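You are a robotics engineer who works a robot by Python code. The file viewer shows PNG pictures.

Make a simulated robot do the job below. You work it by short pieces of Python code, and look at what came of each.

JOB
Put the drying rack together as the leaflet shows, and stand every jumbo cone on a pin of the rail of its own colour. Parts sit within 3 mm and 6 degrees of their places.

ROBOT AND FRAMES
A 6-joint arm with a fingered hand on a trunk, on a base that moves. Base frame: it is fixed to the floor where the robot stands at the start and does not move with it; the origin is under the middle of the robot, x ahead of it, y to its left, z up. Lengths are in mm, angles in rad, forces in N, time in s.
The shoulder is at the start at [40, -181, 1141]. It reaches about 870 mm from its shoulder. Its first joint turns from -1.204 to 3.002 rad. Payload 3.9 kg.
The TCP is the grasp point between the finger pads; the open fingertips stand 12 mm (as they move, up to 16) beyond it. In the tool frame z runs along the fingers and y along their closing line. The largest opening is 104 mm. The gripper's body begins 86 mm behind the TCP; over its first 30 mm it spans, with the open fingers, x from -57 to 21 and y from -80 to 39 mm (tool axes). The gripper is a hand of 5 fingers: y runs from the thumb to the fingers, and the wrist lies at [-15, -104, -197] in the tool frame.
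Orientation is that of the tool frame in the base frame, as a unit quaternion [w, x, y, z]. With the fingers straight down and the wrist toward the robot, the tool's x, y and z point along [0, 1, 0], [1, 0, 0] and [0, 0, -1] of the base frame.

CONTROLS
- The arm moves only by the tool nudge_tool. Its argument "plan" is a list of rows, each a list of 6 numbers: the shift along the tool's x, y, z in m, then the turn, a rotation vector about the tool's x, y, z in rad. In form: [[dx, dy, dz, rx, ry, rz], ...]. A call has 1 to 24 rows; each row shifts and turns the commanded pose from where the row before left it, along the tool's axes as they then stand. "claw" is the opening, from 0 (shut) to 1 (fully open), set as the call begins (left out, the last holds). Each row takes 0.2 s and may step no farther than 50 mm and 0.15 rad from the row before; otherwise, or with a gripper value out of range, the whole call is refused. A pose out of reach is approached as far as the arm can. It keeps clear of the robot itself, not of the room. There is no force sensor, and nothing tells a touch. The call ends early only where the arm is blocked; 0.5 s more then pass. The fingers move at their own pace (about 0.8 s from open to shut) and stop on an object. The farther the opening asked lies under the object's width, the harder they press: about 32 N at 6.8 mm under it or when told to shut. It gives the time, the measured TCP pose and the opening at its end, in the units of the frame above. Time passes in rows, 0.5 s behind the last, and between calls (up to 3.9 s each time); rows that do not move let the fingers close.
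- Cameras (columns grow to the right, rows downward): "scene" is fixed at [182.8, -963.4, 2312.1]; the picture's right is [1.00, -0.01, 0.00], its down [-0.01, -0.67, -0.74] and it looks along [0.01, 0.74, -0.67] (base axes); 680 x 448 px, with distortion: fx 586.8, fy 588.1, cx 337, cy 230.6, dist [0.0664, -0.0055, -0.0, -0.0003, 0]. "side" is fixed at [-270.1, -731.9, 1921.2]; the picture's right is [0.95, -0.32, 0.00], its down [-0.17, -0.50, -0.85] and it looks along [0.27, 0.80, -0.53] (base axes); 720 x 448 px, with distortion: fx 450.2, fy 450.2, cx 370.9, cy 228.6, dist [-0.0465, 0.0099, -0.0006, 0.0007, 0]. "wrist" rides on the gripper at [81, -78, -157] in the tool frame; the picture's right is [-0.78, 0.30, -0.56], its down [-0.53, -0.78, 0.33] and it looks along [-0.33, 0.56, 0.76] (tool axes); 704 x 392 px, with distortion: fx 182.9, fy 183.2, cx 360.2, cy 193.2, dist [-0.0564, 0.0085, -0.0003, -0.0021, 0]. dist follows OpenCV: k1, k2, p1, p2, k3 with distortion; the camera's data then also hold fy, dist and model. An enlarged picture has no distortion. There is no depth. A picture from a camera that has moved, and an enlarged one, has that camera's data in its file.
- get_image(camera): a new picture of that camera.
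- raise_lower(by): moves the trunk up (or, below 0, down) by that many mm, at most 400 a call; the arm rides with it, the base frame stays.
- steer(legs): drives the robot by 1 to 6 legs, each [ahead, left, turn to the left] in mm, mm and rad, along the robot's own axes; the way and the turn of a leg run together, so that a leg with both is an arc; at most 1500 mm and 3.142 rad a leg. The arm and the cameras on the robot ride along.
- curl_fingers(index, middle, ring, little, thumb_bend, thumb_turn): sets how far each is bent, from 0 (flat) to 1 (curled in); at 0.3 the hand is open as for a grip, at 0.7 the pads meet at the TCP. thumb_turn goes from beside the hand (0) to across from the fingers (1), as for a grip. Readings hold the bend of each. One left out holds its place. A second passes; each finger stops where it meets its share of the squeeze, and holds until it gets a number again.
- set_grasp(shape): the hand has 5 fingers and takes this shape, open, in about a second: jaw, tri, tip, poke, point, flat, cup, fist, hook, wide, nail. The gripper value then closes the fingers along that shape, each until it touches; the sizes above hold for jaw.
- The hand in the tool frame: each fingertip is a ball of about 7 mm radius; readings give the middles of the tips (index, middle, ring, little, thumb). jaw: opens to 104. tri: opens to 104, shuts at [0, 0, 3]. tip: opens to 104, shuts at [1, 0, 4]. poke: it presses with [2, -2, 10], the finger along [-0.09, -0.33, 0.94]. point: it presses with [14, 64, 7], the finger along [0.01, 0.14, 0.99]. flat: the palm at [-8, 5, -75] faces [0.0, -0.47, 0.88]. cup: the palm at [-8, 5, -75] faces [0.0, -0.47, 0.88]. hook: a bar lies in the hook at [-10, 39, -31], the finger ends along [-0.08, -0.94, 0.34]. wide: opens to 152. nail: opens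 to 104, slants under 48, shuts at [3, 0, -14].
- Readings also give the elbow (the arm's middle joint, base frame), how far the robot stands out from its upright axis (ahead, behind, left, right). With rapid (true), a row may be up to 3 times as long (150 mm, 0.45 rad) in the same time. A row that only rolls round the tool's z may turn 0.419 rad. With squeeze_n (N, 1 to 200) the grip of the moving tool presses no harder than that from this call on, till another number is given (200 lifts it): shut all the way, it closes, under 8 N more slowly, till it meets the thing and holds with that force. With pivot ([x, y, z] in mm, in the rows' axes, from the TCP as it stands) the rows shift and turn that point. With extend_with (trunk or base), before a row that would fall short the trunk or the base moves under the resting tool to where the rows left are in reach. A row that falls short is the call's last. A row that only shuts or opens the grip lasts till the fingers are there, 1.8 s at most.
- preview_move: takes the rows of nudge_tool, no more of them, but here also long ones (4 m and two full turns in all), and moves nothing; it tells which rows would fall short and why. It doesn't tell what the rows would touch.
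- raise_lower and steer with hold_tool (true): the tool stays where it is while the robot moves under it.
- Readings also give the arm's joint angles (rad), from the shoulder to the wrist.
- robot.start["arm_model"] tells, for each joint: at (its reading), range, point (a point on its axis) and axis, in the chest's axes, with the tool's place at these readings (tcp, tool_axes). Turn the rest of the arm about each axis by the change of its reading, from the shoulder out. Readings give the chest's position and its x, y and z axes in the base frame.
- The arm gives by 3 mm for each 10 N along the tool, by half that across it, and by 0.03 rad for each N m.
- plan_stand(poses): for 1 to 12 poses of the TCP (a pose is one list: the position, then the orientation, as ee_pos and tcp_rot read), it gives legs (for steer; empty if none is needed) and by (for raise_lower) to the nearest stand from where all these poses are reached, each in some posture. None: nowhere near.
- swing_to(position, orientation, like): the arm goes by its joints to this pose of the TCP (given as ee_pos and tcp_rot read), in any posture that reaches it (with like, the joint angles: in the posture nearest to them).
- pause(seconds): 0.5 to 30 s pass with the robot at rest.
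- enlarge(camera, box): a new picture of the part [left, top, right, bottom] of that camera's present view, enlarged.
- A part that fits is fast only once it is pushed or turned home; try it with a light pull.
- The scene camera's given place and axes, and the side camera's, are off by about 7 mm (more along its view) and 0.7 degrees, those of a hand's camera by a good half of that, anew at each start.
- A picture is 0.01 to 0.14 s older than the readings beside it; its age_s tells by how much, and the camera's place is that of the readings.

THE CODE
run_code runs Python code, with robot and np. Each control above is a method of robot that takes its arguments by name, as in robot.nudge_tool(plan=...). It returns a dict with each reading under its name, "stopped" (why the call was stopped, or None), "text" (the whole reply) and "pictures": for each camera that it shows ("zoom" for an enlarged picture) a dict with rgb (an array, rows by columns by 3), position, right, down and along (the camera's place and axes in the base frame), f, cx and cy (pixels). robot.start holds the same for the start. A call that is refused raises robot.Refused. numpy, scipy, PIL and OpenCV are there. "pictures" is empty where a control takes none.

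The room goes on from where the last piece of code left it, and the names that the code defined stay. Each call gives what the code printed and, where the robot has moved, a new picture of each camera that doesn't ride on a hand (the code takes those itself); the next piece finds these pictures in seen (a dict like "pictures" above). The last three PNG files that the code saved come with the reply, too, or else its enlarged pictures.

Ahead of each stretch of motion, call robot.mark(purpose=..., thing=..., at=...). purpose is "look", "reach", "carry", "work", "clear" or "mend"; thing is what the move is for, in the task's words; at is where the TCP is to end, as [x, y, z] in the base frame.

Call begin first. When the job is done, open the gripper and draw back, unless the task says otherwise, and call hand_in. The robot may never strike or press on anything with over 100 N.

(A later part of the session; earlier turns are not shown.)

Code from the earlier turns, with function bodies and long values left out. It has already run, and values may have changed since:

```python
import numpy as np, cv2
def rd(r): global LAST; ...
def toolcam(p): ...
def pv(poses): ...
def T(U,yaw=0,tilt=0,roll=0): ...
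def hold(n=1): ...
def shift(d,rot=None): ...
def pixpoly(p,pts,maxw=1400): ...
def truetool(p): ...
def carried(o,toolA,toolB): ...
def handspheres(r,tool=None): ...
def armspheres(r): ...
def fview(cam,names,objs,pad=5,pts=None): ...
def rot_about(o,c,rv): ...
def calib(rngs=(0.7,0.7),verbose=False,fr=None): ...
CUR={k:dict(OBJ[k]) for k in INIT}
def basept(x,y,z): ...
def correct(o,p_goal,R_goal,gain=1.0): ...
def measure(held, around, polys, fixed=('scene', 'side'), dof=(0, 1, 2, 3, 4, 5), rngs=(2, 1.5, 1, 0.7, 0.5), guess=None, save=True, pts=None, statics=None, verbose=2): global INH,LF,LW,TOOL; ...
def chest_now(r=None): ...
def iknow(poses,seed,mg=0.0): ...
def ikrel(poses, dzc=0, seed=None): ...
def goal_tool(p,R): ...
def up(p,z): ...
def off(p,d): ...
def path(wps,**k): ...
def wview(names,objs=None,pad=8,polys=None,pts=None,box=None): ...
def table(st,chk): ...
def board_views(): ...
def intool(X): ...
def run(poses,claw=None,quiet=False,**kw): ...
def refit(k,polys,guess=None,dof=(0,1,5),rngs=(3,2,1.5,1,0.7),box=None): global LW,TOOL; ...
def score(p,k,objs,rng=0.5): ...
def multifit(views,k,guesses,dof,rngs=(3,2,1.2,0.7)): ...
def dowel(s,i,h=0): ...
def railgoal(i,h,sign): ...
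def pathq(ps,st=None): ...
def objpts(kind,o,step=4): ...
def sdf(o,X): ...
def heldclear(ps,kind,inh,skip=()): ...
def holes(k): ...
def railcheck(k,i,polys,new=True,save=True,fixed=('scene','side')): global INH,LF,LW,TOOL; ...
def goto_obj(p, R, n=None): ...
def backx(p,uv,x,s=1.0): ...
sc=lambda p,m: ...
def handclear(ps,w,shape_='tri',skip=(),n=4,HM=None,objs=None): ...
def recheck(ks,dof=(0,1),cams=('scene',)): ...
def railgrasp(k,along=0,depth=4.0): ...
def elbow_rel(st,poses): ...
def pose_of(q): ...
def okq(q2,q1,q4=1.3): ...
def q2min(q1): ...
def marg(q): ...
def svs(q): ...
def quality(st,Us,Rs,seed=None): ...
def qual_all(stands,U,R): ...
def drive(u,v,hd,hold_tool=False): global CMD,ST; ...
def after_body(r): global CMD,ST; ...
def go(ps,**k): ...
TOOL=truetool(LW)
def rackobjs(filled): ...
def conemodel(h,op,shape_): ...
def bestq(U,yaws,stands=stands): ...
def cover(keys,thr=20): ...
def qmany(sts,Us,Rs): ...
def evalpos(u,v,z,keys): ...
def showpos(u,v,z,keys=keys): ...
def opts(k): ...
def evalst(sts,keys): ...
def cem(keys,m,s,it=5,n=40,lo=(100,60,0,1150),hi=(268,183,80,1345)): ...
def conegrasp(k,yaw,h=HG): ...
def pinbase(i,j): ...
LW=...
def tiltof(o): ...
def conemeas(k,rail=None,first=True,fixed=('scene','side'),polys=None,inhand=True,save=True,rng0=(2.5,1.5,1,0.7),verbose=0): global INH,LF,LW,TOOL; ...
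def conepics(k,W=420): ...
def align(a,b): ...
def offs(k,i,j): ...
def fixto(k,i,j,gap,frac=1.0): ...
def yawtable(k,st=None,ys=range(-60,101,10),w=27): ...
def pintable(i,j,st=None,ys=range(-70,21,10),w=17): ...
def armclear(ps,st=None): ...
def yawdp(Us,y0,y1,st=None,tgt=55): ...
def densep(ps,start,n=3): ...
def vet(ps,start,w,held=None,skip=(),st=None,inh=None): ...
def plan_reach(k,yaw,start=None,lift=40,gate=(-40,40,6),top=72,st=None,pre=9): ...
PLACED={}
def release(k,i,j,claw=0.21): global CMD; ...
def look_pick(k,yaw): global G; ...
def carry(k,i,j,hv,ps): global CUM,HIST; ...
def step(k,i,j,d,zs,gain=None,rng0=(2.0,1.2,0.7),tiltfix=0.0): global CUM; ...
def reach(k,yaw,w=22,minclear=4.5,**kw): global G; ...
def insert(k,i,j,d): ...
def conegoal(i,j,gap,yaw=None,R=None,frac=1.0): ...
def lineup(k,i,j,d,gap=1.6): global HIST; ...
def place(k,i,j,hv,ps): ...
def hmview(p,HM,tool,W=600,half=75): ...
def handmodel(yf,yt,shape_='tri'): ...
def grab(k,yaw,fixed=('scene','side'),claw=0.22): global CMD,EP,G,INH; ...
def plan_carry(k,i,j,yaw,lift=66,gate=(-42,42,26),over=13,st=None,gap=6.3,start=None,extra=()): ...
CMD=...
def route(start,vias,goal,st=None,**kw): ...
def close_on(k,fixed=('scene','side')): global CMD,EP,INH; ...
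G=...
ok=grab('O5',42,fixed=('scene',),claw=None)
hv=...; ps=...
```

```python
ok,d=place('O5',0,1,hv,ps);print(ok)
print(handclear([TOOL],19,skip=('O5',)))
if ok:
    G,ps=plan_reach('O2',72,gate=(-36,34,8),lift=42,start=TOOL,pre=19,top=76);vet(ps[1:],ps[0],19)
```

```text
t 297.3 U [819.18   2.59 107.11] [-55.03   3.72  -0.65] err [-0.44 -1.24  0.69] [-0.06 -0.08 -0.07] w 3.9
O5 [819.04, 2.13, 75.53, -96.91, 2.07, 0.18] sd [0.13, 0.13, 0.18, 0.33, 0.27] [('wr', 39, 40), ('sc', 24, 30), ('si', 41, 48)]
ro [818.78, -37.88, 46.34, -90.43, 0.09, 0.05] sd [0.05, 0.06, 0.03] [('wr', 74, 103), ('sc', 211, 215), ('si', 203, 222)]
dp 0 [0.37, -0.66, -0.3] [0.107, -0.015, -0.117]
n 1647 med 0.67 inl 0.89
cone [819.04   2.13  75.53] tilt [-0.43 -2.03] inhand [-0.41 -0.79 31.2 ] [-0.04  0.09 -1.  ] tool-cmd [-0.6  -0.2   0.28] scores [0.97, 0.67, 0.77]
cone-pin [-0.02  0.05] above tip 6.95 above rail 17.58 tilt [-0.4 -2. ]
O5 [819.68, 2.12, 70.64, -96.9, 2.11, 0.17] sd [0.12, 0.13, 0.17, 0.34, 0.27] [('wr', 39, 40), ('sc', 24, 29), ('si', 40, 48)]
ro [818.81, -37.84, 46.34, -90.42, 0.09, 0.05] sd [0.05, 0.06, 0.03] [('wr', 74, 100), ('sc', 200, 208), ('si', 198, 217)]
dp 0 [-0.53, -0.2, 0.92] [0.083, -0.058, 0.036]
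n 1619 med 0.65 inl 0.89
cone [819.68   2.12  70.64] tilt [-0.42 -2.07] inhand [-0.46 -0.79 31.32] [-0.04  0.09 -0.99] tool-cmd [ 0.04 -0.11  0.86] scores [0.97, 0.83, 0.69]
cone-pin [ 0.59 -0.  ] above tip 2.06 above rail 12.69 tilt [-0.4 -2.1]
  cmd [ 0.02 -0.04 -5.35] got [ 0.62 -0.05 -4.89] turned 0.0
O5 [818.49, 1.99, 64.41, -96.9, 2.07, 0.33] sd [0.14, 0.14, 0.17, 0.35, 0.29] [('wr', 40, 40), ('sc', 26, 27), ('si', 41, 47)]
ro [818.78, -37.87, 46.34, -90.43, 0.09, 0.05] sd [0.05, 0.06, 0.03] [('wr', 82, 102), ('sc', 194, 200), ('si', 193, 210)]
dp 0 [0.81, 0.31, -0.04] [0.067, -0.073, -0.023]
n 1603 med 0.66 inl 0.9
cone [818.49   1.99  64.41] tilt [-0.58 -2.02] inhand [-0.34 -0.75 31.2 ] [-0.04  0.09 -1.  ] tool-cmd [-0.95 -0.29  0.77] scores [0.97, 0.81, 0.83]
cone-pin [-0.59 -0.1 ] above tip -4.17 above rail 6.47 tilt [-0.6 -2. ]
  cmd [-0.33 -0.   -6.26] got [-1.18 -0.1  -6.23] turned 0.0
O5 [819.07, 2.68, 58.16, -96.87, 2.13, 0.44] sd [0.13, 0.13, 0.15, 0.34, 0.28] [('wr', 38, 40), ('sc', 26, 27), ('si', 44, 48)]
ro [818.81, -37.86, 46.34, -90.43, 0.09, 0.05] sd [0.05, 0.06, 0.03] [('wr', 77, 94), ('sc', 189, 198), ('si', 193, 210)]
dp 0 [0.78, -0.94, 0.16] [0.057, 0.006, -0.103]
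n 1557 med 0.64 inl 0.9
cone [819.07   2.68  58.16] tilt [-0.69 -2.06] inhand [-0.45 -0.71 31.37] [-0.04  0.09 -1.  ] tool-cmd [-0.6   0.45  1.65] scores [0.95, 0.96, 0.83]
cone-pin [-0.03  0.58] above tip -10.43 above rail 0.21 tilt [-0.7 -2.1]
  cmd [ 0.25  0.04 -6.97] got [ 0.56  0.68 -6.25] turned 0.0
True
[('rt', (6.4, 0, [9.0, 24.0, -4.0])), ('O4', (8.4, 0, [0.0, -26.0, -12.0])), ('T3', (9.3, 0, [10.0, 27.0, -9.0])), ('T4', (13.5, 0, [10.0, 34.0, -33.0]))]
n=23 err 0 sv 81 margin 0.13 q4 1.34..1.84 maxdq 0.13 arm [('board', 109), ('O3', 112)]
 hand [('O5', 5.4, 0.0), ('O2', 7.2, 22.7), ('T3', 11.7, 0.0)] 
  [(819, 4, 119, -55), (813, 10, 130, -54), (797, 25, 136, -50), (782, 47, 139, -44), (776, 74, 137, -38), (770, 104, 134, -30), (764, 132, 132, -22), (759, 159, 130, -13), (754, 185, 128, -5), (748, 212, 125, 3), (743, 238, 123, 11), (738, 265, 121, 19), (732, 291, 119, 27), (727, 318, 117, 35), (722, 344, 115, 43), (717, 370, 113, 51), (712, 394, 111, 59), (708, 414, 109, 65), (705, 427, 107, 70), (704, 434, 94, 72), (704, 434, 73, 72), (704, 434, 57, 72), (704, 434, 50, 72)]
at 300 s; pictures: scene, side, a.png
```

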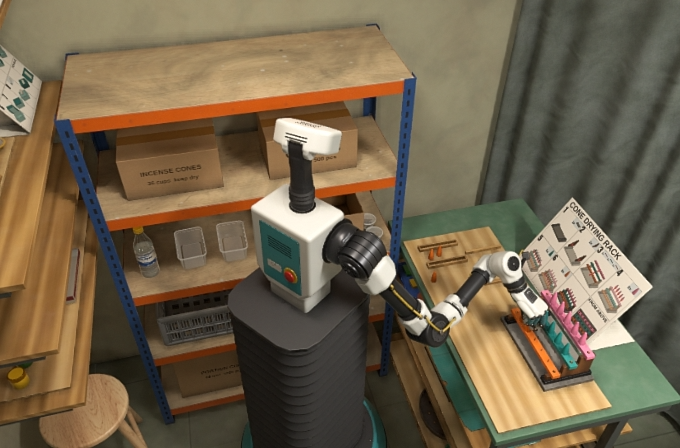

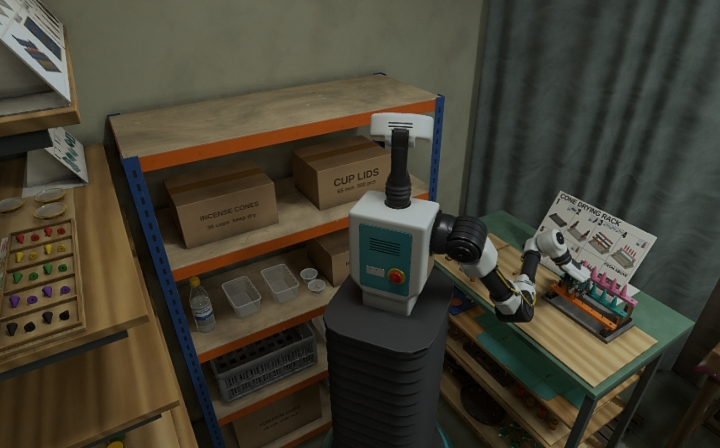

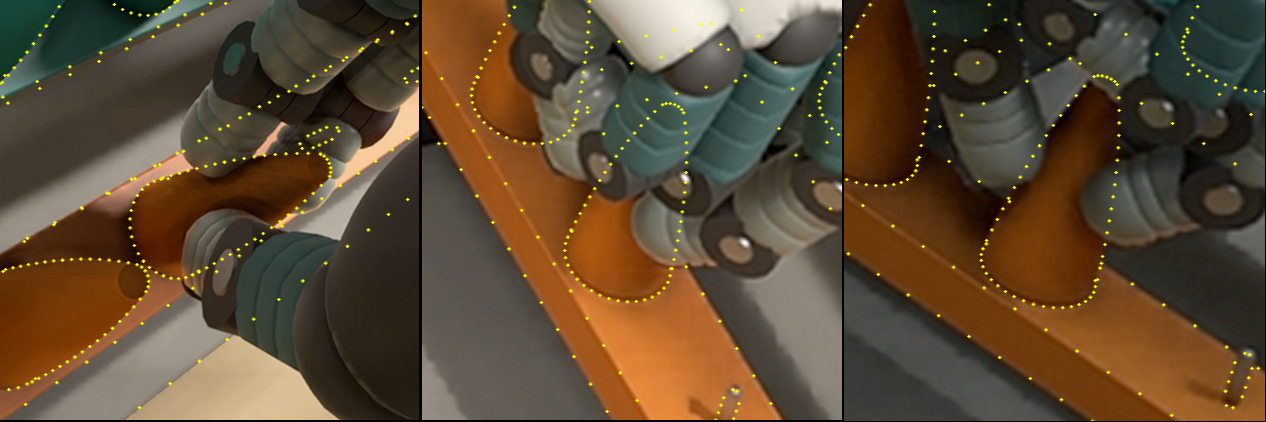

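```python
d=release('O5',0,1,claw=0.185)
print({k:round(score(LW,k,CUR),2) for k in PLACED})
e=reach('O2',72,w=19,gate=(-36,34,8),lift=42,pre=19,top=76)
if np.linalg.norm(e[:2])<5:
    HG=28.8
    conegrasp.__defaults__=(HG,)
    ok=grab('O2',72,fixed=('scene',))
    if ok: hv,ps=plan_carry('O2',0,2,-55,lift=70,gate=(-48,42,20));print(pv(ps))
```

```text
O5 [818.01, 1.81, 57.79, -96.88, 0.08, -0.05] sd [0.15, 0.16, 0.16, 0.39, 0.31] [('wr', 46, 52), ('sc', 29, 33), ('si', 56, 61)]
ro [818.78, -37.91, 46.34, -90.44, 0.09, 0.05] sd [0.05, 0.06, 0.03] [('wr', 78, 88), ('sc', 189, 198), ('si', 194, 208)]
dp 0 [-0.1, 0.06, 0.29] [0.146, -0.056, -0.032]
n 1550 med 0.62 inl 0.91
cone [818.01   1.81  57.79] tilt [ 0.04 -0.09] inhand [-1.16 -0.61 30.08] [-0.01  0.07 -1.  ] tool-cmd [-1.09 -0.   -0.02] scores [0.77, 0.82, 0.87]
cone-pin [-1.06 -0.23] above tip -10.79 above rail -0.15 tilt [ 0.  -0.1]
{'P4': 0.67, 'P2': 0.98, 'P1': 0.84, 'P5': 0.78, 'P3': 0.85, 'T5': 0.89, 'T3': 0.85, 'T4': 0.72, 'T2': 0.94, 'T1': 1.0, 'O4': 0.92, 'O5': 0.77}
n=22 err 0 sv 80 margin 0.13 q4 1.34..1.85 maxdq 0.13 arm [('board', 108), ('O3', 112)]
 hand [('O5', 6.2, 0.0), ('O2', 7.2, 21.7), ('T3', 12.2, 0.0)] 
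  [(818, 4, 118, -55), (811, 11, 129, -53), (795, 26, 135, -48), (781, 47, 137, -42), (776, 72, 135, -35), (770, 101, 133, -26), (764, 132, 131, -18), (757, 165, 128, -10), (751, 197, 126, -1), (745, 226, 123, 7), (740, 254, 121, 15), (734, 282, 119, 24), (729, 309, 117, 32), (723, 336, 115, 40), (718, 363, 113, 49), (713, 389, 111, 57), (709, 411, 109, 64), (706, 426, 107, 69), (704, 433, 96, 72), (704, 434, 75, 72), (704, 434, 58, 72), (704, 434, 50, 72)]
t 306.5 U [704.54 434.24  51.01] [71.96  3.1   0.02] err [0.62 0.08 0.58] [ 0.1  -0.01 -0.04] w 17.9
O2 [704.91, 435.49, 0.0, 0.0, 0.0, 0.0] sd [0.11, 0.08] [('wr', 56, 62)]
n 59 med 0.36 inl 0.95
tool [704.7  433.51  51.88] [71.98  3.13 -0.03] vs cmd [ 0.78 -0.66  1.46]
moved [-0.04  0.1   0.  ] score 0.89 tool-G [ 0.82 -0.75 20.46]
O2 [705.03, 435.33, 0.0, 0.0, 0.0, 0.0] sd [0.12, 0.09] [('wr', 54, 61)]
n 60 med 0.4 inl 0.9
tool [704.57 433.99  32.55] [71.85  3.1  -0.14] vs cmd [ 1.34 -0.82  1.98]
moved [ 0.12 -0.16  0.  ] score 0.85 tool-G [ 0.57 -0.12  0.32]
t 308.7 U [704.75 434.71  32.51] [71.96  3.1   0.02] err [ 1.53 -0.1   1.94] [ 0.1  -0.01 -0.04] w 3.5
[[10.1, 7.8, 5.0], [-8.0, 9.0, 3.9]] [0.0, -11.1, 3.0]
O2 [705.63, 436.02, -0.19, 0.05, 0.8, -0.08] sd [0.47, 0.33, 1.0, 0.33, 0.56] [('wr', 39, 40), ('sc', 2, 2)]
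n 42 med 0.26 inl 0.98
cone [705.63 436.02  -0.19] tilt [0.8  0.08] inhand [-0.42 -0.01 32.56] [-0.02  0.06 -1.  ] tool-cmd [ 1.41 -0.27  1.75] scores [0.97, 1.0]
n=22 err 0 sv 68 margin 0.13 q4 1.38..1.89 maxdq 0.14 arm [('board', 105), ('T3', 106)]
 hand [('T4', 12.8, 21.7), ('O5', 16.5, 21.7), ('rt', 18.8, 21.7)] held [('ro', 10.2, 21.7), ('O5', 14.0, 18.7), ('O1', 19.5, 0.0)]
  [(705, 435, 67, 72), (705, 433, 91, 72), (706, 425, 102, 69), (709, 408, 104, 64), (713, 383, 105, 56), (717, 355, 107, 48), (721, 326, 109, 40), (726, 297, 111, 32), (730, 268, 112, 23), (735, 239, 114, 15), (739, 210, 116, 7), (744, 181, 118, -1), (748, 152, 120, -9), (753, 123, 121, -17), (757, 93, 123, -26), (762, 61, 125, -34), (767, 28, 127, -41), (778, 1, 127, -46), (799, -19, 124, -51), (814, -32, 122, -54), (819, -36, 116, -55), (819, -36, 109, -55)]
every row is in reach
fingertips at the last pose, as now bent (base frame): [[819.0, 151.0, 909.0], [808.0, 137.0, 910.0], [782.0, 138.0, 971.0], [774.0, 131.0, 977.0], [798.0, 156.0, 910.0]]
at 309 s; pictures: scene, side, b.png, a.png
```

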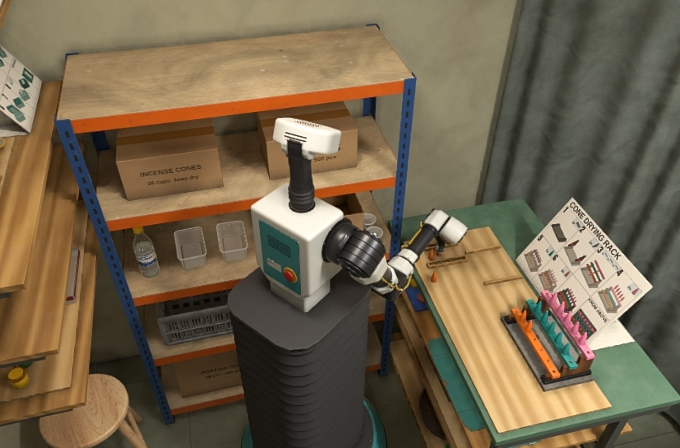

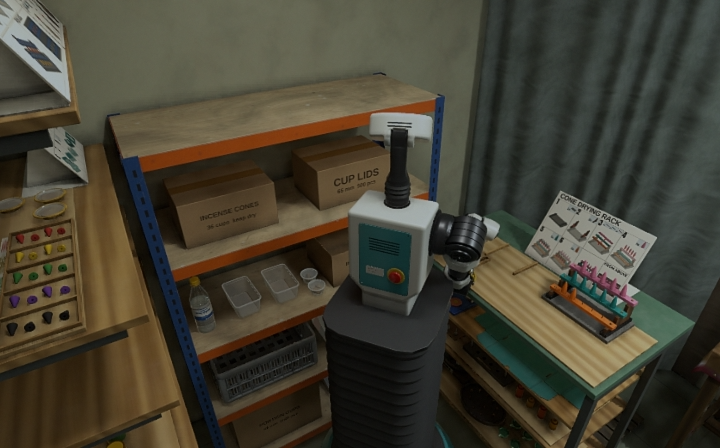

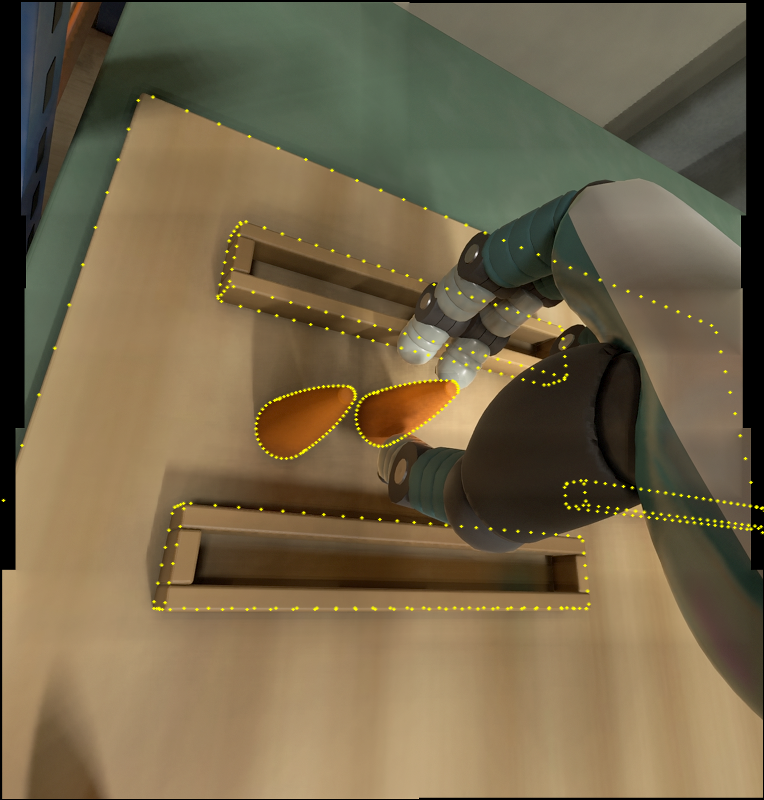

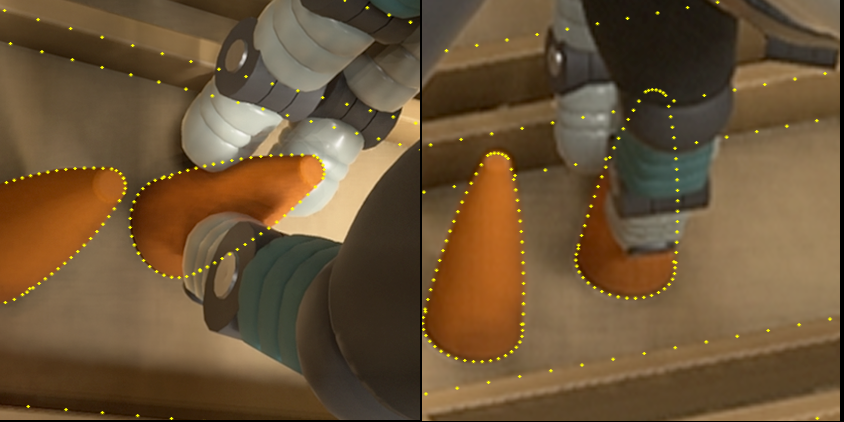

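```python
ok,d=place('O2',0,2,hv,ps);print(ok)
print(handclear([TOOL],19,skip=('O2',)))
if ok:
    yawtable('O1',w=21,ys=range(72,95,4))
    G,ps=plan_reach('O1',80,gate=(-36,34,8),lift=42,start=TOOL,pre=19,top=76);vet(ps[1:],ps[0],19)
```

```text
t 314.5 U [818.72 -37.64 107.31] [-55.03   3.42  -0.77] err [ 0.06 -1.73 -1.23] [ 0.05  0.09 -0.07] w 3.9
O2 [818.24, -37.47, 74.26, -126.76, 0.09, -1.8] sd [0.12, 0.13, 0.17, 0.34, 0.27] [('wr', 38, 38), ('sc', 27, 30), ('si', 37, 48)]
ro [818.72, -37.95, 46.34, -90.43, 0.09, 0.05] sd [0.05, 0.07, 0.03] [('wr', 70, 83), ('sc', 190, 198), ('si', 153, 171)]
dp 0 [0.72, -0.02, 0.95] [0.133, 0.041, 0.024]
n 1476 med 0.59 inl 0.92
cone [818.24 -37.47  74.26] tilt [ 1.39 -1.15] inhand [-0.81 -0.62 32.14] [-0.01  0.09 -1.  ] tool-cmd [-0.11  0.25 -2.17] scores [1.0, 0.8, 0.6]
cone-pin [-0.47  0.49] above tip 5.74 above rail 16.38 tilt [ 1.4 -1.2]
O2 [818.94, -36.7, 69.7, -126.73, 0.04, -1.63] sd [0.13, 0.13, 0.17, 0.33, 0.28] [('wr', 38, 38), ('sc', 25, 30), ('si', 41, 49)]
ro [818.74, -37.93, 46.34, -90.43, 0.09, 0.05] sd [0.05, 0.07, 0.03] [('wr', 68, 82), ('sc', 183, 189), ('si', 149, 166)]
dp 0 [0.18, -0.4, 0.42] [0.135, -0.09, 0.024]
n 1455 med 0.6 inl 0.92
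cone [818.94 -36.7   69.7 ] tilt [ 1.28 -1.01] inhand [-0.66 -0.64 31.81] [-0.01  0.09 -1.  ] tool-cmd [ 0.08  1.28 -2.91] scores [1.0, 0.63, 0.69]
cone-pin [0.21 1.25] above tip 1.18 above rail 11.82 tilt [ 1.3 -1. ]
  cmd [ 0.38 -0.39 -4.14] got [ 0.68  0.76 -4.56] turned 0.0
O2 [819.02, -36.64, 63.88, -126.79, -0.16, -1.22] sd [0.17, 0.14, 0.18, 0.4, 0.33] [('wr', 37, 39), ('sc', 25, 30), ('si', 38, 43)]
ro [818.75, -37.92, 46.34, -90.43, 0.09, 0.05] sd [0.05, 0.07, 0.03] [('wr', 69, 85), ('sc', 175, 183), ('si', 143, 160)]
dp 0 [0.24, -0.02, 0.72] [0.073, -0.011, -0.056]
n 1421 med 0.64 inl 0.92
cone [819.02 -36.64  63.88] tilt [ 1.07 -0.6 ] inhand [-0.7  -0.54 31.68] [-0.01  0.08 -1.  ] tool-cmd [ 0.29  2.17 -3.48] scores [0.82, 0.7, 0.74]
cone-pin [0.28 1.3 ] above tip -4.64 above rail 6.0 tilt [ 1.1 -0.6]
  cmd [-0.09 -0.72 -5.38] got [ 0.08  0.05 -5.82] turned 0.0
O2 [818.68, -37.44, 58.69, -126.74, 0.31, -1.84] sd [0.13, 0.14, 0.17, 0.36, 0.28] [('wr', 37, 38), ('sc', 30, 31), ('si', 35, 46)]
ro [818.77, -37.86, 46.34, -90.42, 0.09, 0.05] sd [0.05, 0.08, 0.03] [('wr', 64, 79), ('sc', 168, 177), ('si', 143, 159)]
dp 0 [1.86, -0.24, 1.11] [0.054, 0.004, 0.003]
n 1377 med 0.6 inl 0.92
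cone [818.68 -37.44  58.69] tilt [ 1.29 -1.35] inhand [-0.95 -0.71 32.24] [-0.01  0.09 -1.  ] tool-cmd [ 0.32  1.92 -1.62] scores [0.95, 0.87, 0.72]
cone-pin [-0.09  0.44] above tip -9.83 above rail 0.81 tilt [ 1.3 -1.4]
  cmd [-0.12 -0.54 -6.5 ] got [-0.37 -0.86 -5.19] turned 0.0
True
[('rt', (6.7, 0, [9.0, 24.0, -4.0])), ('O5', (7.7, 0, [0.0, -26.0, -12.0])), ('T4', (8.4, 0, [10.0, 27.0, -9.0])), ('T2', (12.9, 0, [-10.0, 42.0, -28.0]))]
O1 72:36/6 76:53/6 80:70/6 84:86/5 88:100/5 92:100/5
n=23 err 0 sv 65 margin 0.10 q4 1.47..1.98 maxdq 0.14 arm [('board', 104), ('O3', 105)]
 hand [('O2', 5.9, 0.0), ('O1', 7.4, 22.7), ('T4', 11.0, 0.0)] 
  [(819, -35, 121, -55), (812, -29, 132, -53), (796, -14, 138, -48), (781, 8, 140, -42), (774, 34, 138, -34), (766, 61, 136, -26), (759, 88, 134, -18), (752, 115, 132, -9), (745, 143, 130, -1), (737, 170, 128, 7), (730, 197, 126, 16), (723, 225, 124, 24), (715, 252, 122, 32), (708, 280, 119, 41), (700, 310, 117, 49), (691, 342, 115, 57), (683, 374, 112, 65), (676, 399, 110, 72), (672, 416, 108, 77), (669, 424, 96, 80), (669, 425, 75, 80), (669, 425, 58, 80), (669, 425, 51, 80)]
at 317 s; pictures: scene, side, a.png
```

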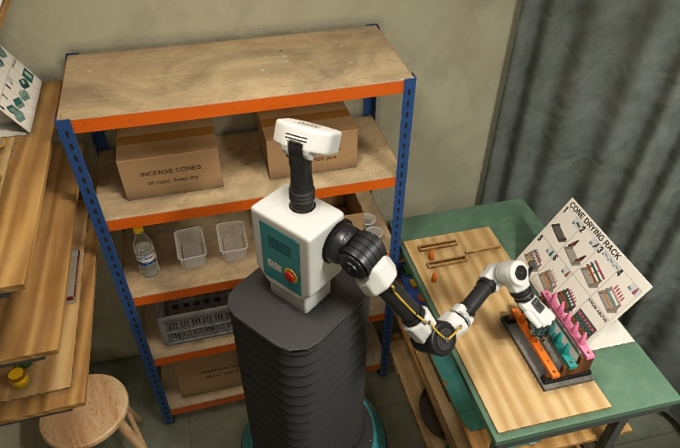

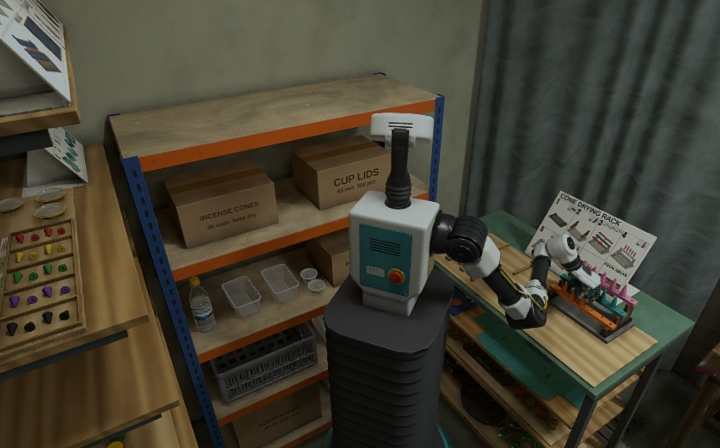

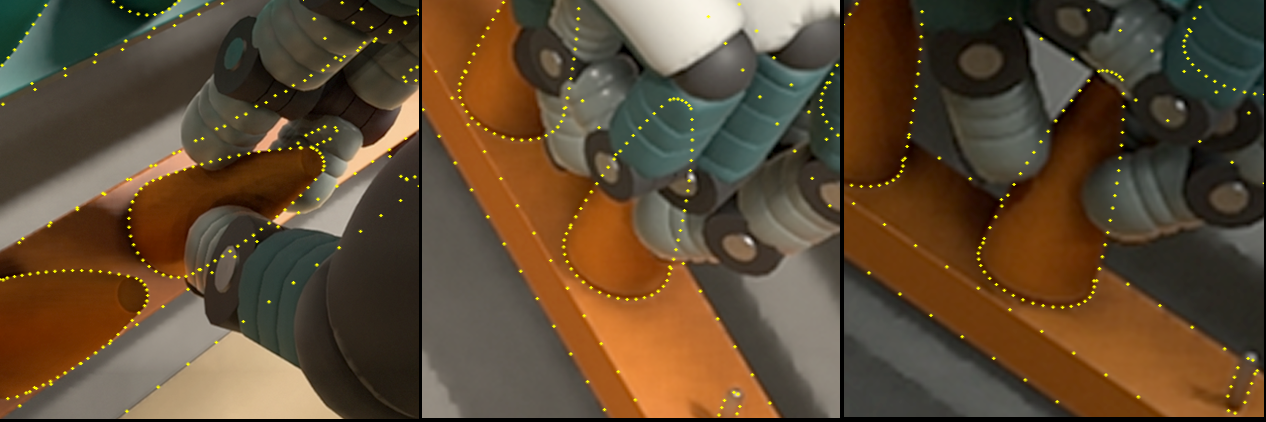

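```python
d=release('O2',0,2,claw=0.185)
print({k:round(score(LW,k,CUR),2) for k in PLACED})
if d[2]<0.6:
    HG=29.8;conegrasp.__defaults__=(HG,)
    e=reach('O1',80,w=19,gate=(-36,34,8),lift=42,pre=18,top=76)
    if np.linalg.norm(e[:2])<5:
        ok=grab('O1',80,fixed=('scene',),claw=None)
        if ok: hv,ps=plan_carry('O1',0,3,-56,lift=70,gate=(-50,40,20));print(pv(ps))
```

```text
O2 [818.84, -37.28, 57.83, -126.74, 0.09, -0.05] sd [0.12, 0.14, 0.15, 0.35, 0.28] [('wr', 48, 54), ('sc', 32, 33), ('si', 53, 61)]
ro [818.81, -37.79, 46.34, -90.4, 0.09, 0.05] sd [0.05, 0.08, 0.03] [('wr', 62, 72), ('sc', 166, 175), ('si', 143, 158)]
dp 0 [0.83, 0.36, 0.81] [0.134, -0.034, 0.009]
n 1384 med 0.58 inl 0.92
cone [818.84 -37.28  57.83] tilt [-0.01 -0.1 ] inhand [-0.54 -0.76 31.78] [-0.02  0.06 -1.  ] tool-cmd [ 0.17  1.79 -2.92] scores [0.85, 0.88, 0.8]
cone-pin [0.04 0.53] above tip -10.69 above rail -0.05 tilt [-0.  -0.1]
{'P4': 0.85, 'P2': 0.78, 'P1': 0.9, 'P5': 0.9, 'P3': 0.79, 'T5': 0.89, 'T3': 0.84, 'T4': 0.85, 'T2': 0.78, 'T1': 1.0, 'O4': 0.94, 'O5': 0.92, 'O2': 0.85}
n=23 err 0 sv 65 margin 0.10 q4 1.47..1.98 maxdq 0.15 arm [('board', 103), ('O3', 105)]
 hand [('O2', 7.0, 0.0), ('O1', 7.4, 22.7), ('T4', 10.9, 0.0)] 
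  [(819, -36, 120, -55), (812, -29, 131, -53), (796, -14, 137, -48), (781, 8, 139, -42), (774, 33, 137, -34), (766, 61, 135, -26), (759, 88, 133, -18), (752, 116, 131, -9), (744, 146, 129, -1), (735, 178, 127, 7), (726, 210, 125, 16), (718, 240, 122, 24), (711, 268, 120, 32), (704, 296, 118, 41), (696, 323, 116, 49), (689, 350, 115, 57), (682, 377, 113, 65), (676, 400, 111, 72), (671, 417, 109, 78), (669, 424, 97, 80), (669, 425, 75, 80), (669, 425, 58, 80), (669, 425, 51, 80)]
t 323.8 U [670.09 425.06  51.91] [79.87  2.98  0.04] err [ 0.93 -0.27  0.68] [-0.01  0.04 -0.13] w 17.8
O1 [670.0, 426.74, 0.0, 0.0, 0.0, 0.0] sd [0.11, 0.09] [('wr', 59, 61)]
n 61 med 0.41 inl 0.97
tool [670.48 424.39  52.67] [80.01  2.92 -0.08] vs cmd [ 1.32 -0.93  1.44]
moved [-0.02  0.06  0.  ] score 0.97 tool-G [ 1.34 -0.99 19.44]
O1 [670.02, 426.69, 0.0, 0.0, 0.0, 0.0] sd [0.11, 0.09] [('wr', 58, 61)]
n 59 med 0.44 inl 0.98
tool [669.06 424.1   32.69] [79.99  3.   -0.12] vs cmd [ 1.04 -2.07  1.1 ]
moved [ 0.02 -0.05  0.  ] score 0.95 tool-G [-0.1  -1.23 -0.54]
t 326.2 U [670.61 424.63  32.81] [79.87  2.98 -0.07] err [ 2.58 -1.54  1.22] [-0.03 -0.07 -0.13] w 4.4
[[7.6, 7.9, 3.6], [-8.5, 8.7, 4.1]] [-0.6, -11.3, 2.4]
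O1 [670.36, 425.69, 0.82, 0.01, -1.37, -2.06] sd [1.26, 1.05, 3.07, 0.81, 1.19] [('wr', 37, 37)]
n 37 med 0.21 inl 1.0
cone [670.36 425.69   0.82] tilt [-1.37  2.06] inhand [-0.71 -0.39 32.42] [ 0.03  0.08 -1.  ] tool-cmd [ 1.34 -1.64  1.63] scores [1.0, 0]
n=23 err 0 sv 51 margin 0.10 q4 1.51..2.01 maxdq 0.15 arm [('board', 100), ('T3', 106)]
 hand [('T2', 12.8, 22.7), ('O2', 17.5, 22.7), ('rt', 18.6, 22.7)] held [('ro', 10.2, 22.7), ('O2', 16.4, 19.7), ('hB', 17.6, 0.0)]
  [(669, 425, 68, 80), (670, 423, 92, 80), (672, 414, 103, 77), (676, 396, 105, 72), (681, 369, 106, 64), (687, 340, 108, 56), (694, 311, 109, 48), (700, 282, 111, 40), (706, 254, 113, 32), (712, 225, 114, 24), (719, 196, 116, 15), (725, 167, 117, 7), (731, 138, 119, -1), (737, 109, 120, -9), (744, 80, 122, -17), (750, 50, 124, -25), (757, 18, 125, -34), (764, -14, 127, -41), (777, -41, 127, -46), (798, -60, 124, -51), (813, -72, 122, -55), (819, -76, 115, -56), (819, -76, 108, -56)]
every row is in reach
fingertips at the last pose, as now bent (base frame): [[826.0, 110.0, 911.0], [814.0, 96.0, 911.0], [789.0, 99.0, 974.0], [781.0, 91.0, 980.0], [806.0, 117.0, 911.0]]
at 326 s; pictures: scene, side, b.png, a.png
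```

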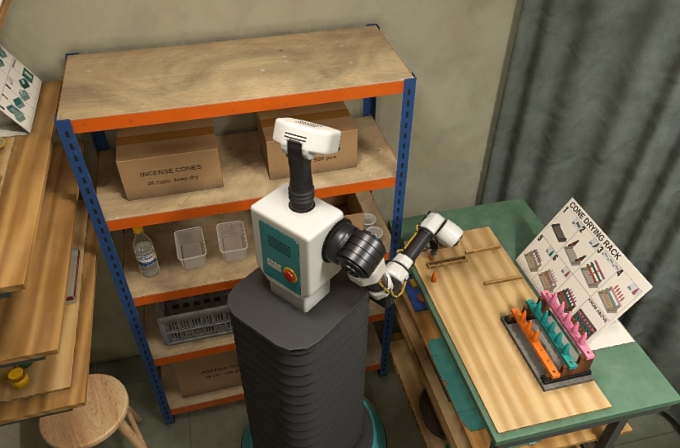

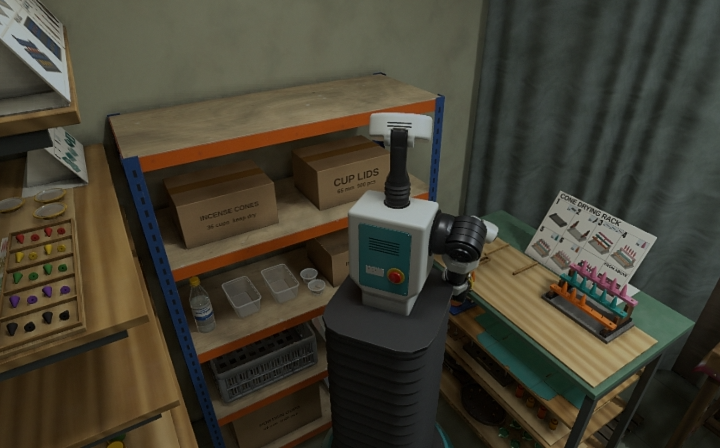

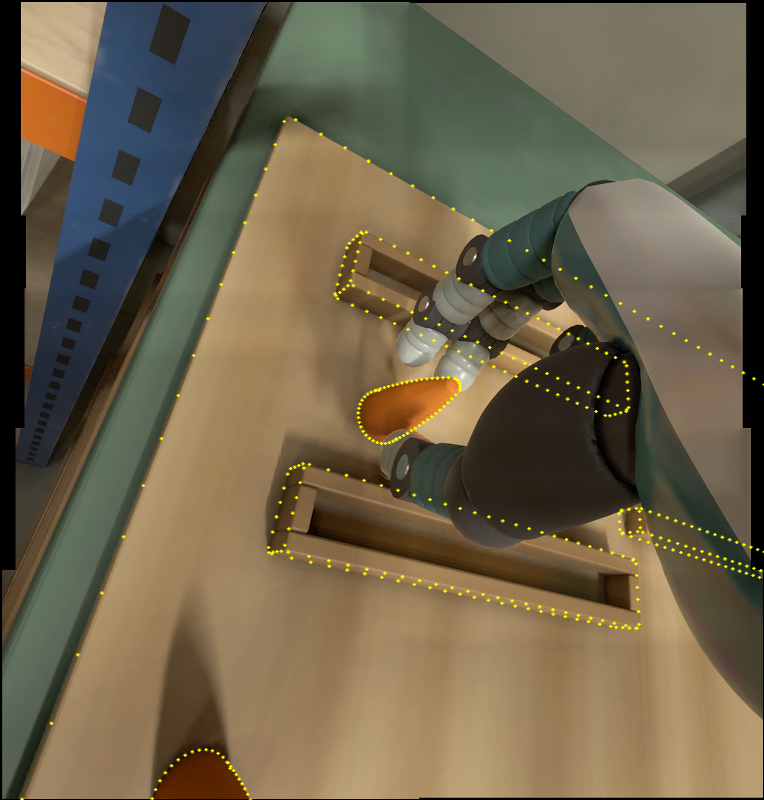

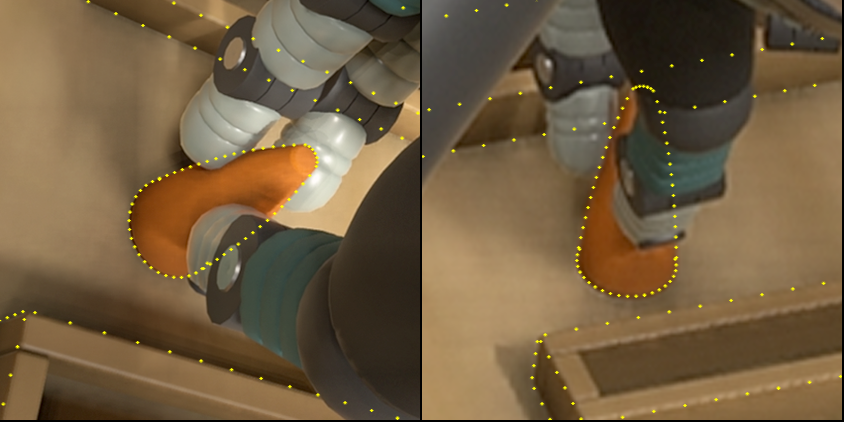

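```python
ok,d=place('O1',0,3,hv,ps);print(ok)
print(handclear([TOOL],19,skip=('O1',)))
if ok:
    HG=28.5;conegrasp.__defaults__=(HG,)
    G,ps=plan_reach('O3',70,gate=(-36,34,8),lift=42,start=TOOL,pre=18,top=74);vet(ps[1:],ps[0],19)
    pintable(0,4,w=19,ys=range(-66,-49,4))
```

```text
t 331.4 U [816.06 -77.15 107.21] [-56.18   3.55  -0.16] err [-2.51 -0.88 -1.06] [ 0.25  0.08 -0.19] w 5.3
O1 [816.7, -77.32, 74.34, -136.06, -0.1, -0.97] sd [0.12, 0.12, 0.16, 0.32, 0.27] [('wr', 38, 39), ('sc', 27, 31), ('si', 36, 47)]
ro [818.75, -37.91, 46.34, -90.45, 0.09, 0.05] sd [0.05, 0.08, 0.04] [('wr', 65, 70), ('sc', 161, 166), ('si', 122, 136)]
dp 0 [-0.41, -0.08, 0.69] [0.064, 0.065, -0.152]
n 1343 med 0.56 inl 0.93
cone [816.7  -77.32  74.34] tilt [ 0.75 -0.63] inhand [-0.17 -0.4  33.05] [ 0.    0.08 -1.  ] tool-cmd [-2.57  0.54 -0.92] scores [0.92, 0.81, 0.7]
cone-pin [-1.73  0.58] above tip 5.89 above rail 16.53 tilt [ 0.7 -0.6]
O1 [819.67, -77.44, 70.95, -135.98, 0.0, -0.9] sd [0.12, 0.12, 0.17, 0.31, 0.27] [('wr', 38, 39), ('sc', 24, 32), ('si', 40, 47)]
ro [818.78, -37.87, 46.34, -90.43, 0.09, 0.05] sd [0.05, 0.09, 0.04] [('wr', 61, 70), ('sc', 160, 166), ('si', 121, 133)]
dp 0 [0.51, -0.61, -0.75] [0.14, 0.009, -0.045]
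n 1321 med 0.59 inl 0.93
cone [819.67 -77.44  70.95] tilt [ 0.62 -0.65] inhand [-0.11 -0.46 32.95] [ 0.    0.08 -1.  ] tool-cmd [-1.09  0.84 -0.11] scores [0.97, 0.72, 0.72]
cone-pin [1.2  0.43] above tip 2.5 above rail 13.14 tilt [ 0.6 -0.6]
  cmd [ 1.38 -0.47 -4.29] got [ 2.93 -0.15 -3.39] turned 0.0
O1 [819.15, -77.91, 63.27, -136.01, 0.46, 1.4] sd [0.12, 0.12, 0.17, 0.32, 0.27] [('wr', 39, 39), ('sc', 22, 29), ('si', 38, 47)]
ro [818.82, -37.81, 46.34, -90.42, 0.09, 0.05] sd [0.05, 0.09, 0.04] [('wr', 65, 75), ('sc', 142, 147), ('si', 115, 126)]
dp 0 [-0.06, 1.61, 0.12] [0.065, 0.02, -0.057]
n 1287 med 0.59 inl 0.94
cone [819.15 -77.91  63.27] tilt [-1.31  0.68] inhand [ 0.07  0.41 33.33] [-0.02  0.04 -1.  ] tool-cmd [-1.67  1.26 -0.77] scores [0.95, 0.72, 0.62]
cone-pin [ 0.63 -0.1 ] above tip -5.18 above rail 5.46 tilt [-1.3  0.7]
  cmd [-0.56 -0.27 -6.7 ] got [-0.57 -0.53 -7.68] turned 0.0
O1 [818.81, -78.3, 57.89, -136.0, -0.12, 0.71] sd [0.12, 0.13, 0.16, 0.34, 0.27] [('wr', 38, 39), ('sc', 29, 30), ('si', 40, 46)]
ro [818.79, -37.84, 46.34, -90.42, 0.09, 0.05] sd [0.05, 0.09, 0.04] [('wr', 60, 68), ('sc', 136, 142), ('si', 118, 124)]
dp 0 [-0.17, 0.71, -0.68] [0.071, -0.013, -0.102]
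n 1233 med 0.55 inl 0.95
cone [818.81 -78.3   57.89] tilt [-0.4   0.59] inhand [-0.39  0.42 33.41] [-0.    0.05 -1.  ] tool-cmd [-1.37  1.08 -0.11] scores [0.95, 0.93, 0.83]
cone-pin [ 0.32 -0.46] above tip -10.56 above rail 0.08 tilt [-0.4  0.6]
  cmd [-0.27  0.05 -5.96] got [-0.31 -0.36 -5.39] turned 0.0
True
[('rt', (8.2, 0, [9.0, 24.0, -4.0])), ('O2', (9.6, 0, [0.0, -26.0, -12.0])), ('T2', (10.0, 0, [10.0, 27.0, -9.0])), ('T1', (14.5, 0, [10.0, 34.0, -33.0]))]
n=22 err 0 sv 46 margin 0.13 q4 1.58..2.14 maxdq 0.16 arm [('board', 96), ('T3', 117)]
 hand [('O1', 6.9, 0.0), ('O3', 7.0, 21.7), ('T2', 12.5, 0.0)] 
  [(818, -76, 122, -56), (811, -70, 133, -54), (796, -55, 138, -50), (779, -34, 140, -43), (768, -8, 138, -35), (757, 18, 135, -27), (747, 45, 133, -18), (736, 72, 130, -10), (725, 99, 127, -2), (715, 124, 125, 6), (705, 148, 123, 15), (696, 171, 120, 23), (687, 194, 118, 31), (677, 218, 116, 39), (667, 244, 113, 48), (656, 270, 111, 56), (647, 293, 108, 62), (641, 309, 106, 68), (637, 316, 94, 70), (637, 317, 74, 70), (637, 317, 57, 70), (637, 317, 50, 70)]
pin 0 4 -66:47/5 -62:43/6 -58:39/7 -54:33/7 -50:26/6
at 334 s; pictures: scene, side, a.png
```

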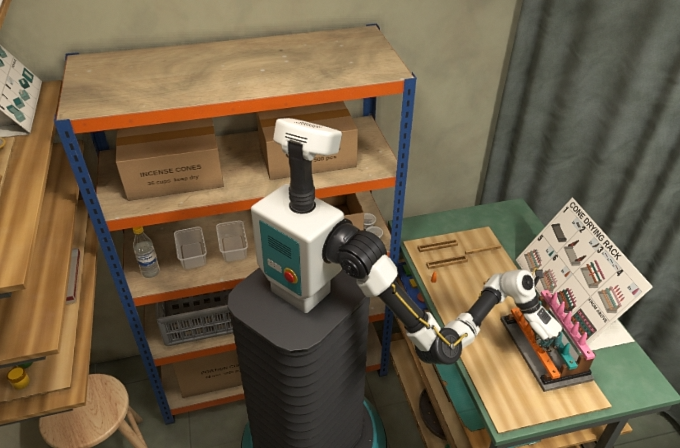

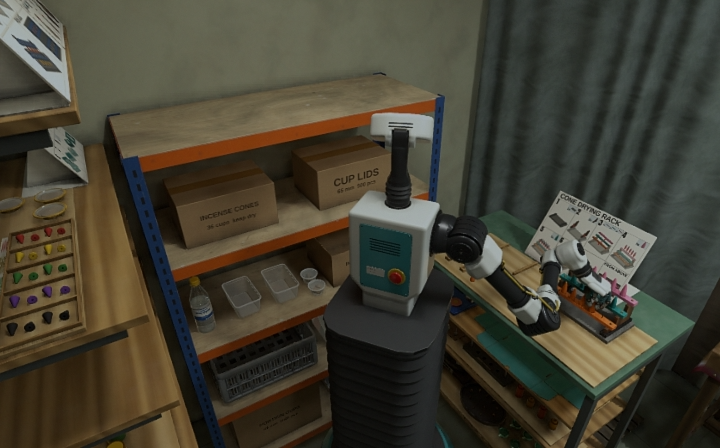

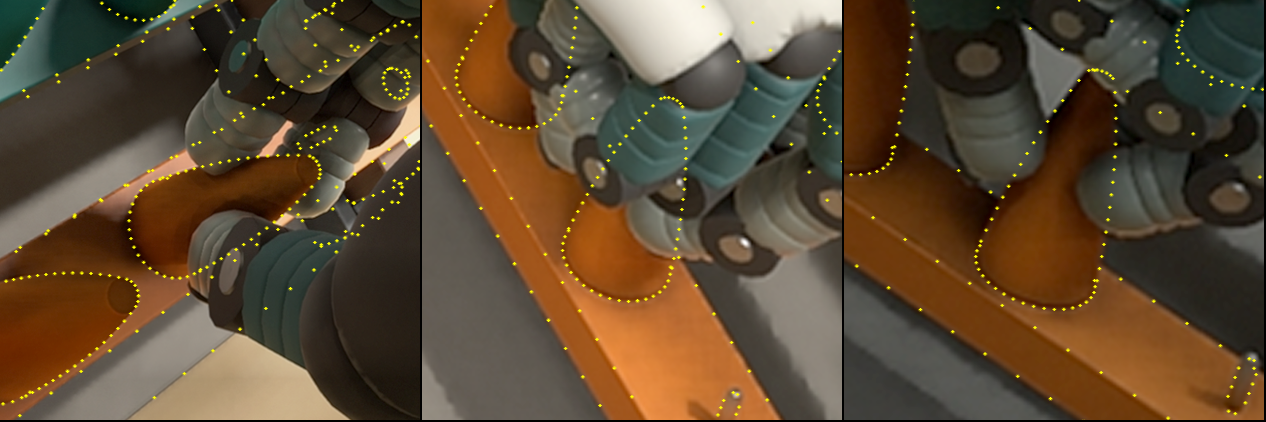

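```python
d=release('O1',0,3,claw=0.185)
print({k:round(score(LW,k,CUR),2) for k in PLACED})
e=reach('O3',70,w=19,gate=(-36,34,8),lift=42,pre=18,top=74)
if np.linalg.norm(e[:2])<5:
    ok=grab('O3',70,fixed=('scene',))
    if ok:
        hv,ps=plan_carry('O3',0,4,-59,lift=68,gate=(-38,36,10),over=11);print(pv(ps))
        print(pv(ps[-6:]+[up(hv,-10),up(hv,-18),up(hv,28)]))
```

```text
O1 [818.56, -78.19, 57.76, -136.0, 0.07, 0.0] sd [0.13, 0.14, 0.16, 0.39, 0.3] [('wr', 42, 50), ('sc', 27, 28), ('si', 54, 57)]
ro [818.8, -37.82, 46.34, -90.43, 0.09, 0.05] sd [0.05, 0.09, 0.04] [('wr', 55, 63), ('sc', 127, 134), ('si', 115, 122)]
dp 0 [0.97, 0.37, 0.4] [0.148, 0.14, 0.02]
n 1223 med 0.56 inl 0.94
cone [818.56 -78.19  57.76] tilt [-0.05 -0.05] inhand [-0.47  0.37 31.83] [-0.    0.06 -1.  ] tool-cmd [-1.46  1.1  -1.81] scores [0.78, 0.93, 0.88]
cone-pin [ 0.07 -0.38] above tip -10.69 above rail -0.05 tilt [-0.1 -0. ]
{'P4': 0, 'P2': 0.81, 'P1': 0.84, 'P5': 0.92, 'P3': 0.84, 'T5': 0, 'T3': 0.82, 'T4': 0.9, 'T2': 0.89, 'T1': 0.93, 'O4': 0.67, 'O5': 0.97, 'O2': 0.93, 'O1': 0.78}
n=22 err 0 sv 47 margin 0.13 q4 1.58..2.14 maxdq 0.16 arm [('board', 96), ('T3', 116)]
 hand [('O1', 6.1, 0.0), ('O3', 7.0, 21.7), ('T2', 12.3, 0.0)] 
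  [(817, -76, 120, -56), (811, -70, 131, -54), (796, -56, 136, -50), (779, -34, 139, -43), (768, -9, 136, -35), (758, 18, 134, -27), (747, 45, 131, -18), (736, 72, 129, -10), (725, 99, 126, -2), (714, 125, 124, 6), (704, 152, 121, 14), (693, 179, 119, 23), (682, 205, 116, 31), (672, 230, 114, 39), (663, 254, 112, 47), (654, 276, 110, 55), (646, 296, 108, 62), (640, 310, 106, 68), (637, 317, 94, 70), (637, 317, 73, 70), (637, 317, 57, 70), (637, 317, 50, 70)]
t 340.8 U [636.71 316.48  51.81] [69.77  2.87  0.07] err [-0.39 -0.85  1.88] [-0.1   0.11 -0.22] w 18.4
O3 [637.87, 318.47, 0.0, 0.0, 0.0, 0.0] sd [0.11, 0.08] [('wr', 58, 61)]
n 61 med 0.37 inl 0.95
tool [636.81 315.71  50.7 ] [69.88  2.85  0.06] vs cmd [-0.29 -1.62  0.77]
moved [-0.3  -0.04  0.  ] score 0.87 tool-G [ 0.02 -1.58 18.77]
O3 [637.85, 318.32, 0.0, 0.0, 0.0, 0.0] sd [0.11, 0.08] [('wr', 57, 61)]
n 60 med 0.25 inl 0.95
tool [637.3  317.17  32.72] [69.87  2.88  0.14] vs cmd [ 0.22 -1.5   1.76]
moved [-0.01 -0.15  0.  ] score 0.92 tool-G [0.52 0.03 0.79]
t 343.0 U [636.85 317.99  34.01] [69.77  2.87  0.07] err [-0.23 -0.68  3.05] [-0.1   0.11 -0.22] w 5.0
[[9.4, 10.2, 3.7], [-7.9, 11.9, 4.1]] [0.0, -8.8, 3.0]
O3 [638.21, 319.7, 0.99, -0.02, -2.47, 0.76] sd [1.72, 1.04, 3.73, 0.86, 1.73] [('wr', 31, 37)]
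n 34 med 0.5 inl 0.91
cone [638.21 319.7    0.99] tilt [-2.47 -0.76] inhand [-0.46  1.26 32.32] [ 0.04  0.02 -1.  ] tool-cmd [-0.26 -1.55  2.25] scores [0.73, 0]
n=22 err 0 sv 44 margin 0.14 q4 1.55..2.13 maxdq 0.16 arm [('board', 95), ('T2', 105)]
 hand [('O1', 14.3, 18.3), ('T1', 14.7, 21.7), ('rt', 20.1, 21.7)] held [('ro', 10.2, 21.7), ('O1', 13.2, 18.7), ('rt', 24.1, 20.7)]
  [(637, 317, 68, 70), (637, 316, 92, 70), (640, 309, 101, 67), (645, 294, 102, 61), (652, 274, 103, 53), (661, 250, 104, 45), (670, 224, 105, 37), (680, 197, 106, 29), (689, 170, 108, 21), (699, 144, 109, 12), (709, 117, 110, 4), (718, 90, 111, -4), (728, 63, 112, -12), (738, 36, 113, -20), (747, 9, 115, -28), (757, -18, 116, -36), (767, -46, 117, -45), (779, -75, 118, -52), (796, -96, 119, -56), (811, -110, 119, -58), (817, -115, 115, -59), (817, -115, 108, -59)]
every row is in reach
fingertips at the last pose, as now bent (base frame): [[836.0, 71.0, 911.0], [825.0, 58.0, 911.0], [798.0, 62.0, 972.0], [789.0, 55.0, 978.0], [816.0, 78.0, 911.0]]
every row is in reach
fingertips at the last pose, as now bent (base frame): [[836.0, 71.0, 939.0], [825.0, 58.0, 939.0], [798.0, 62.0, 1000.0], [789.0, 55.0, 1006.0], [817.0, 78.0, 939.0]]
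at 343 s; pictures: scene, side, b.png, a.png
```

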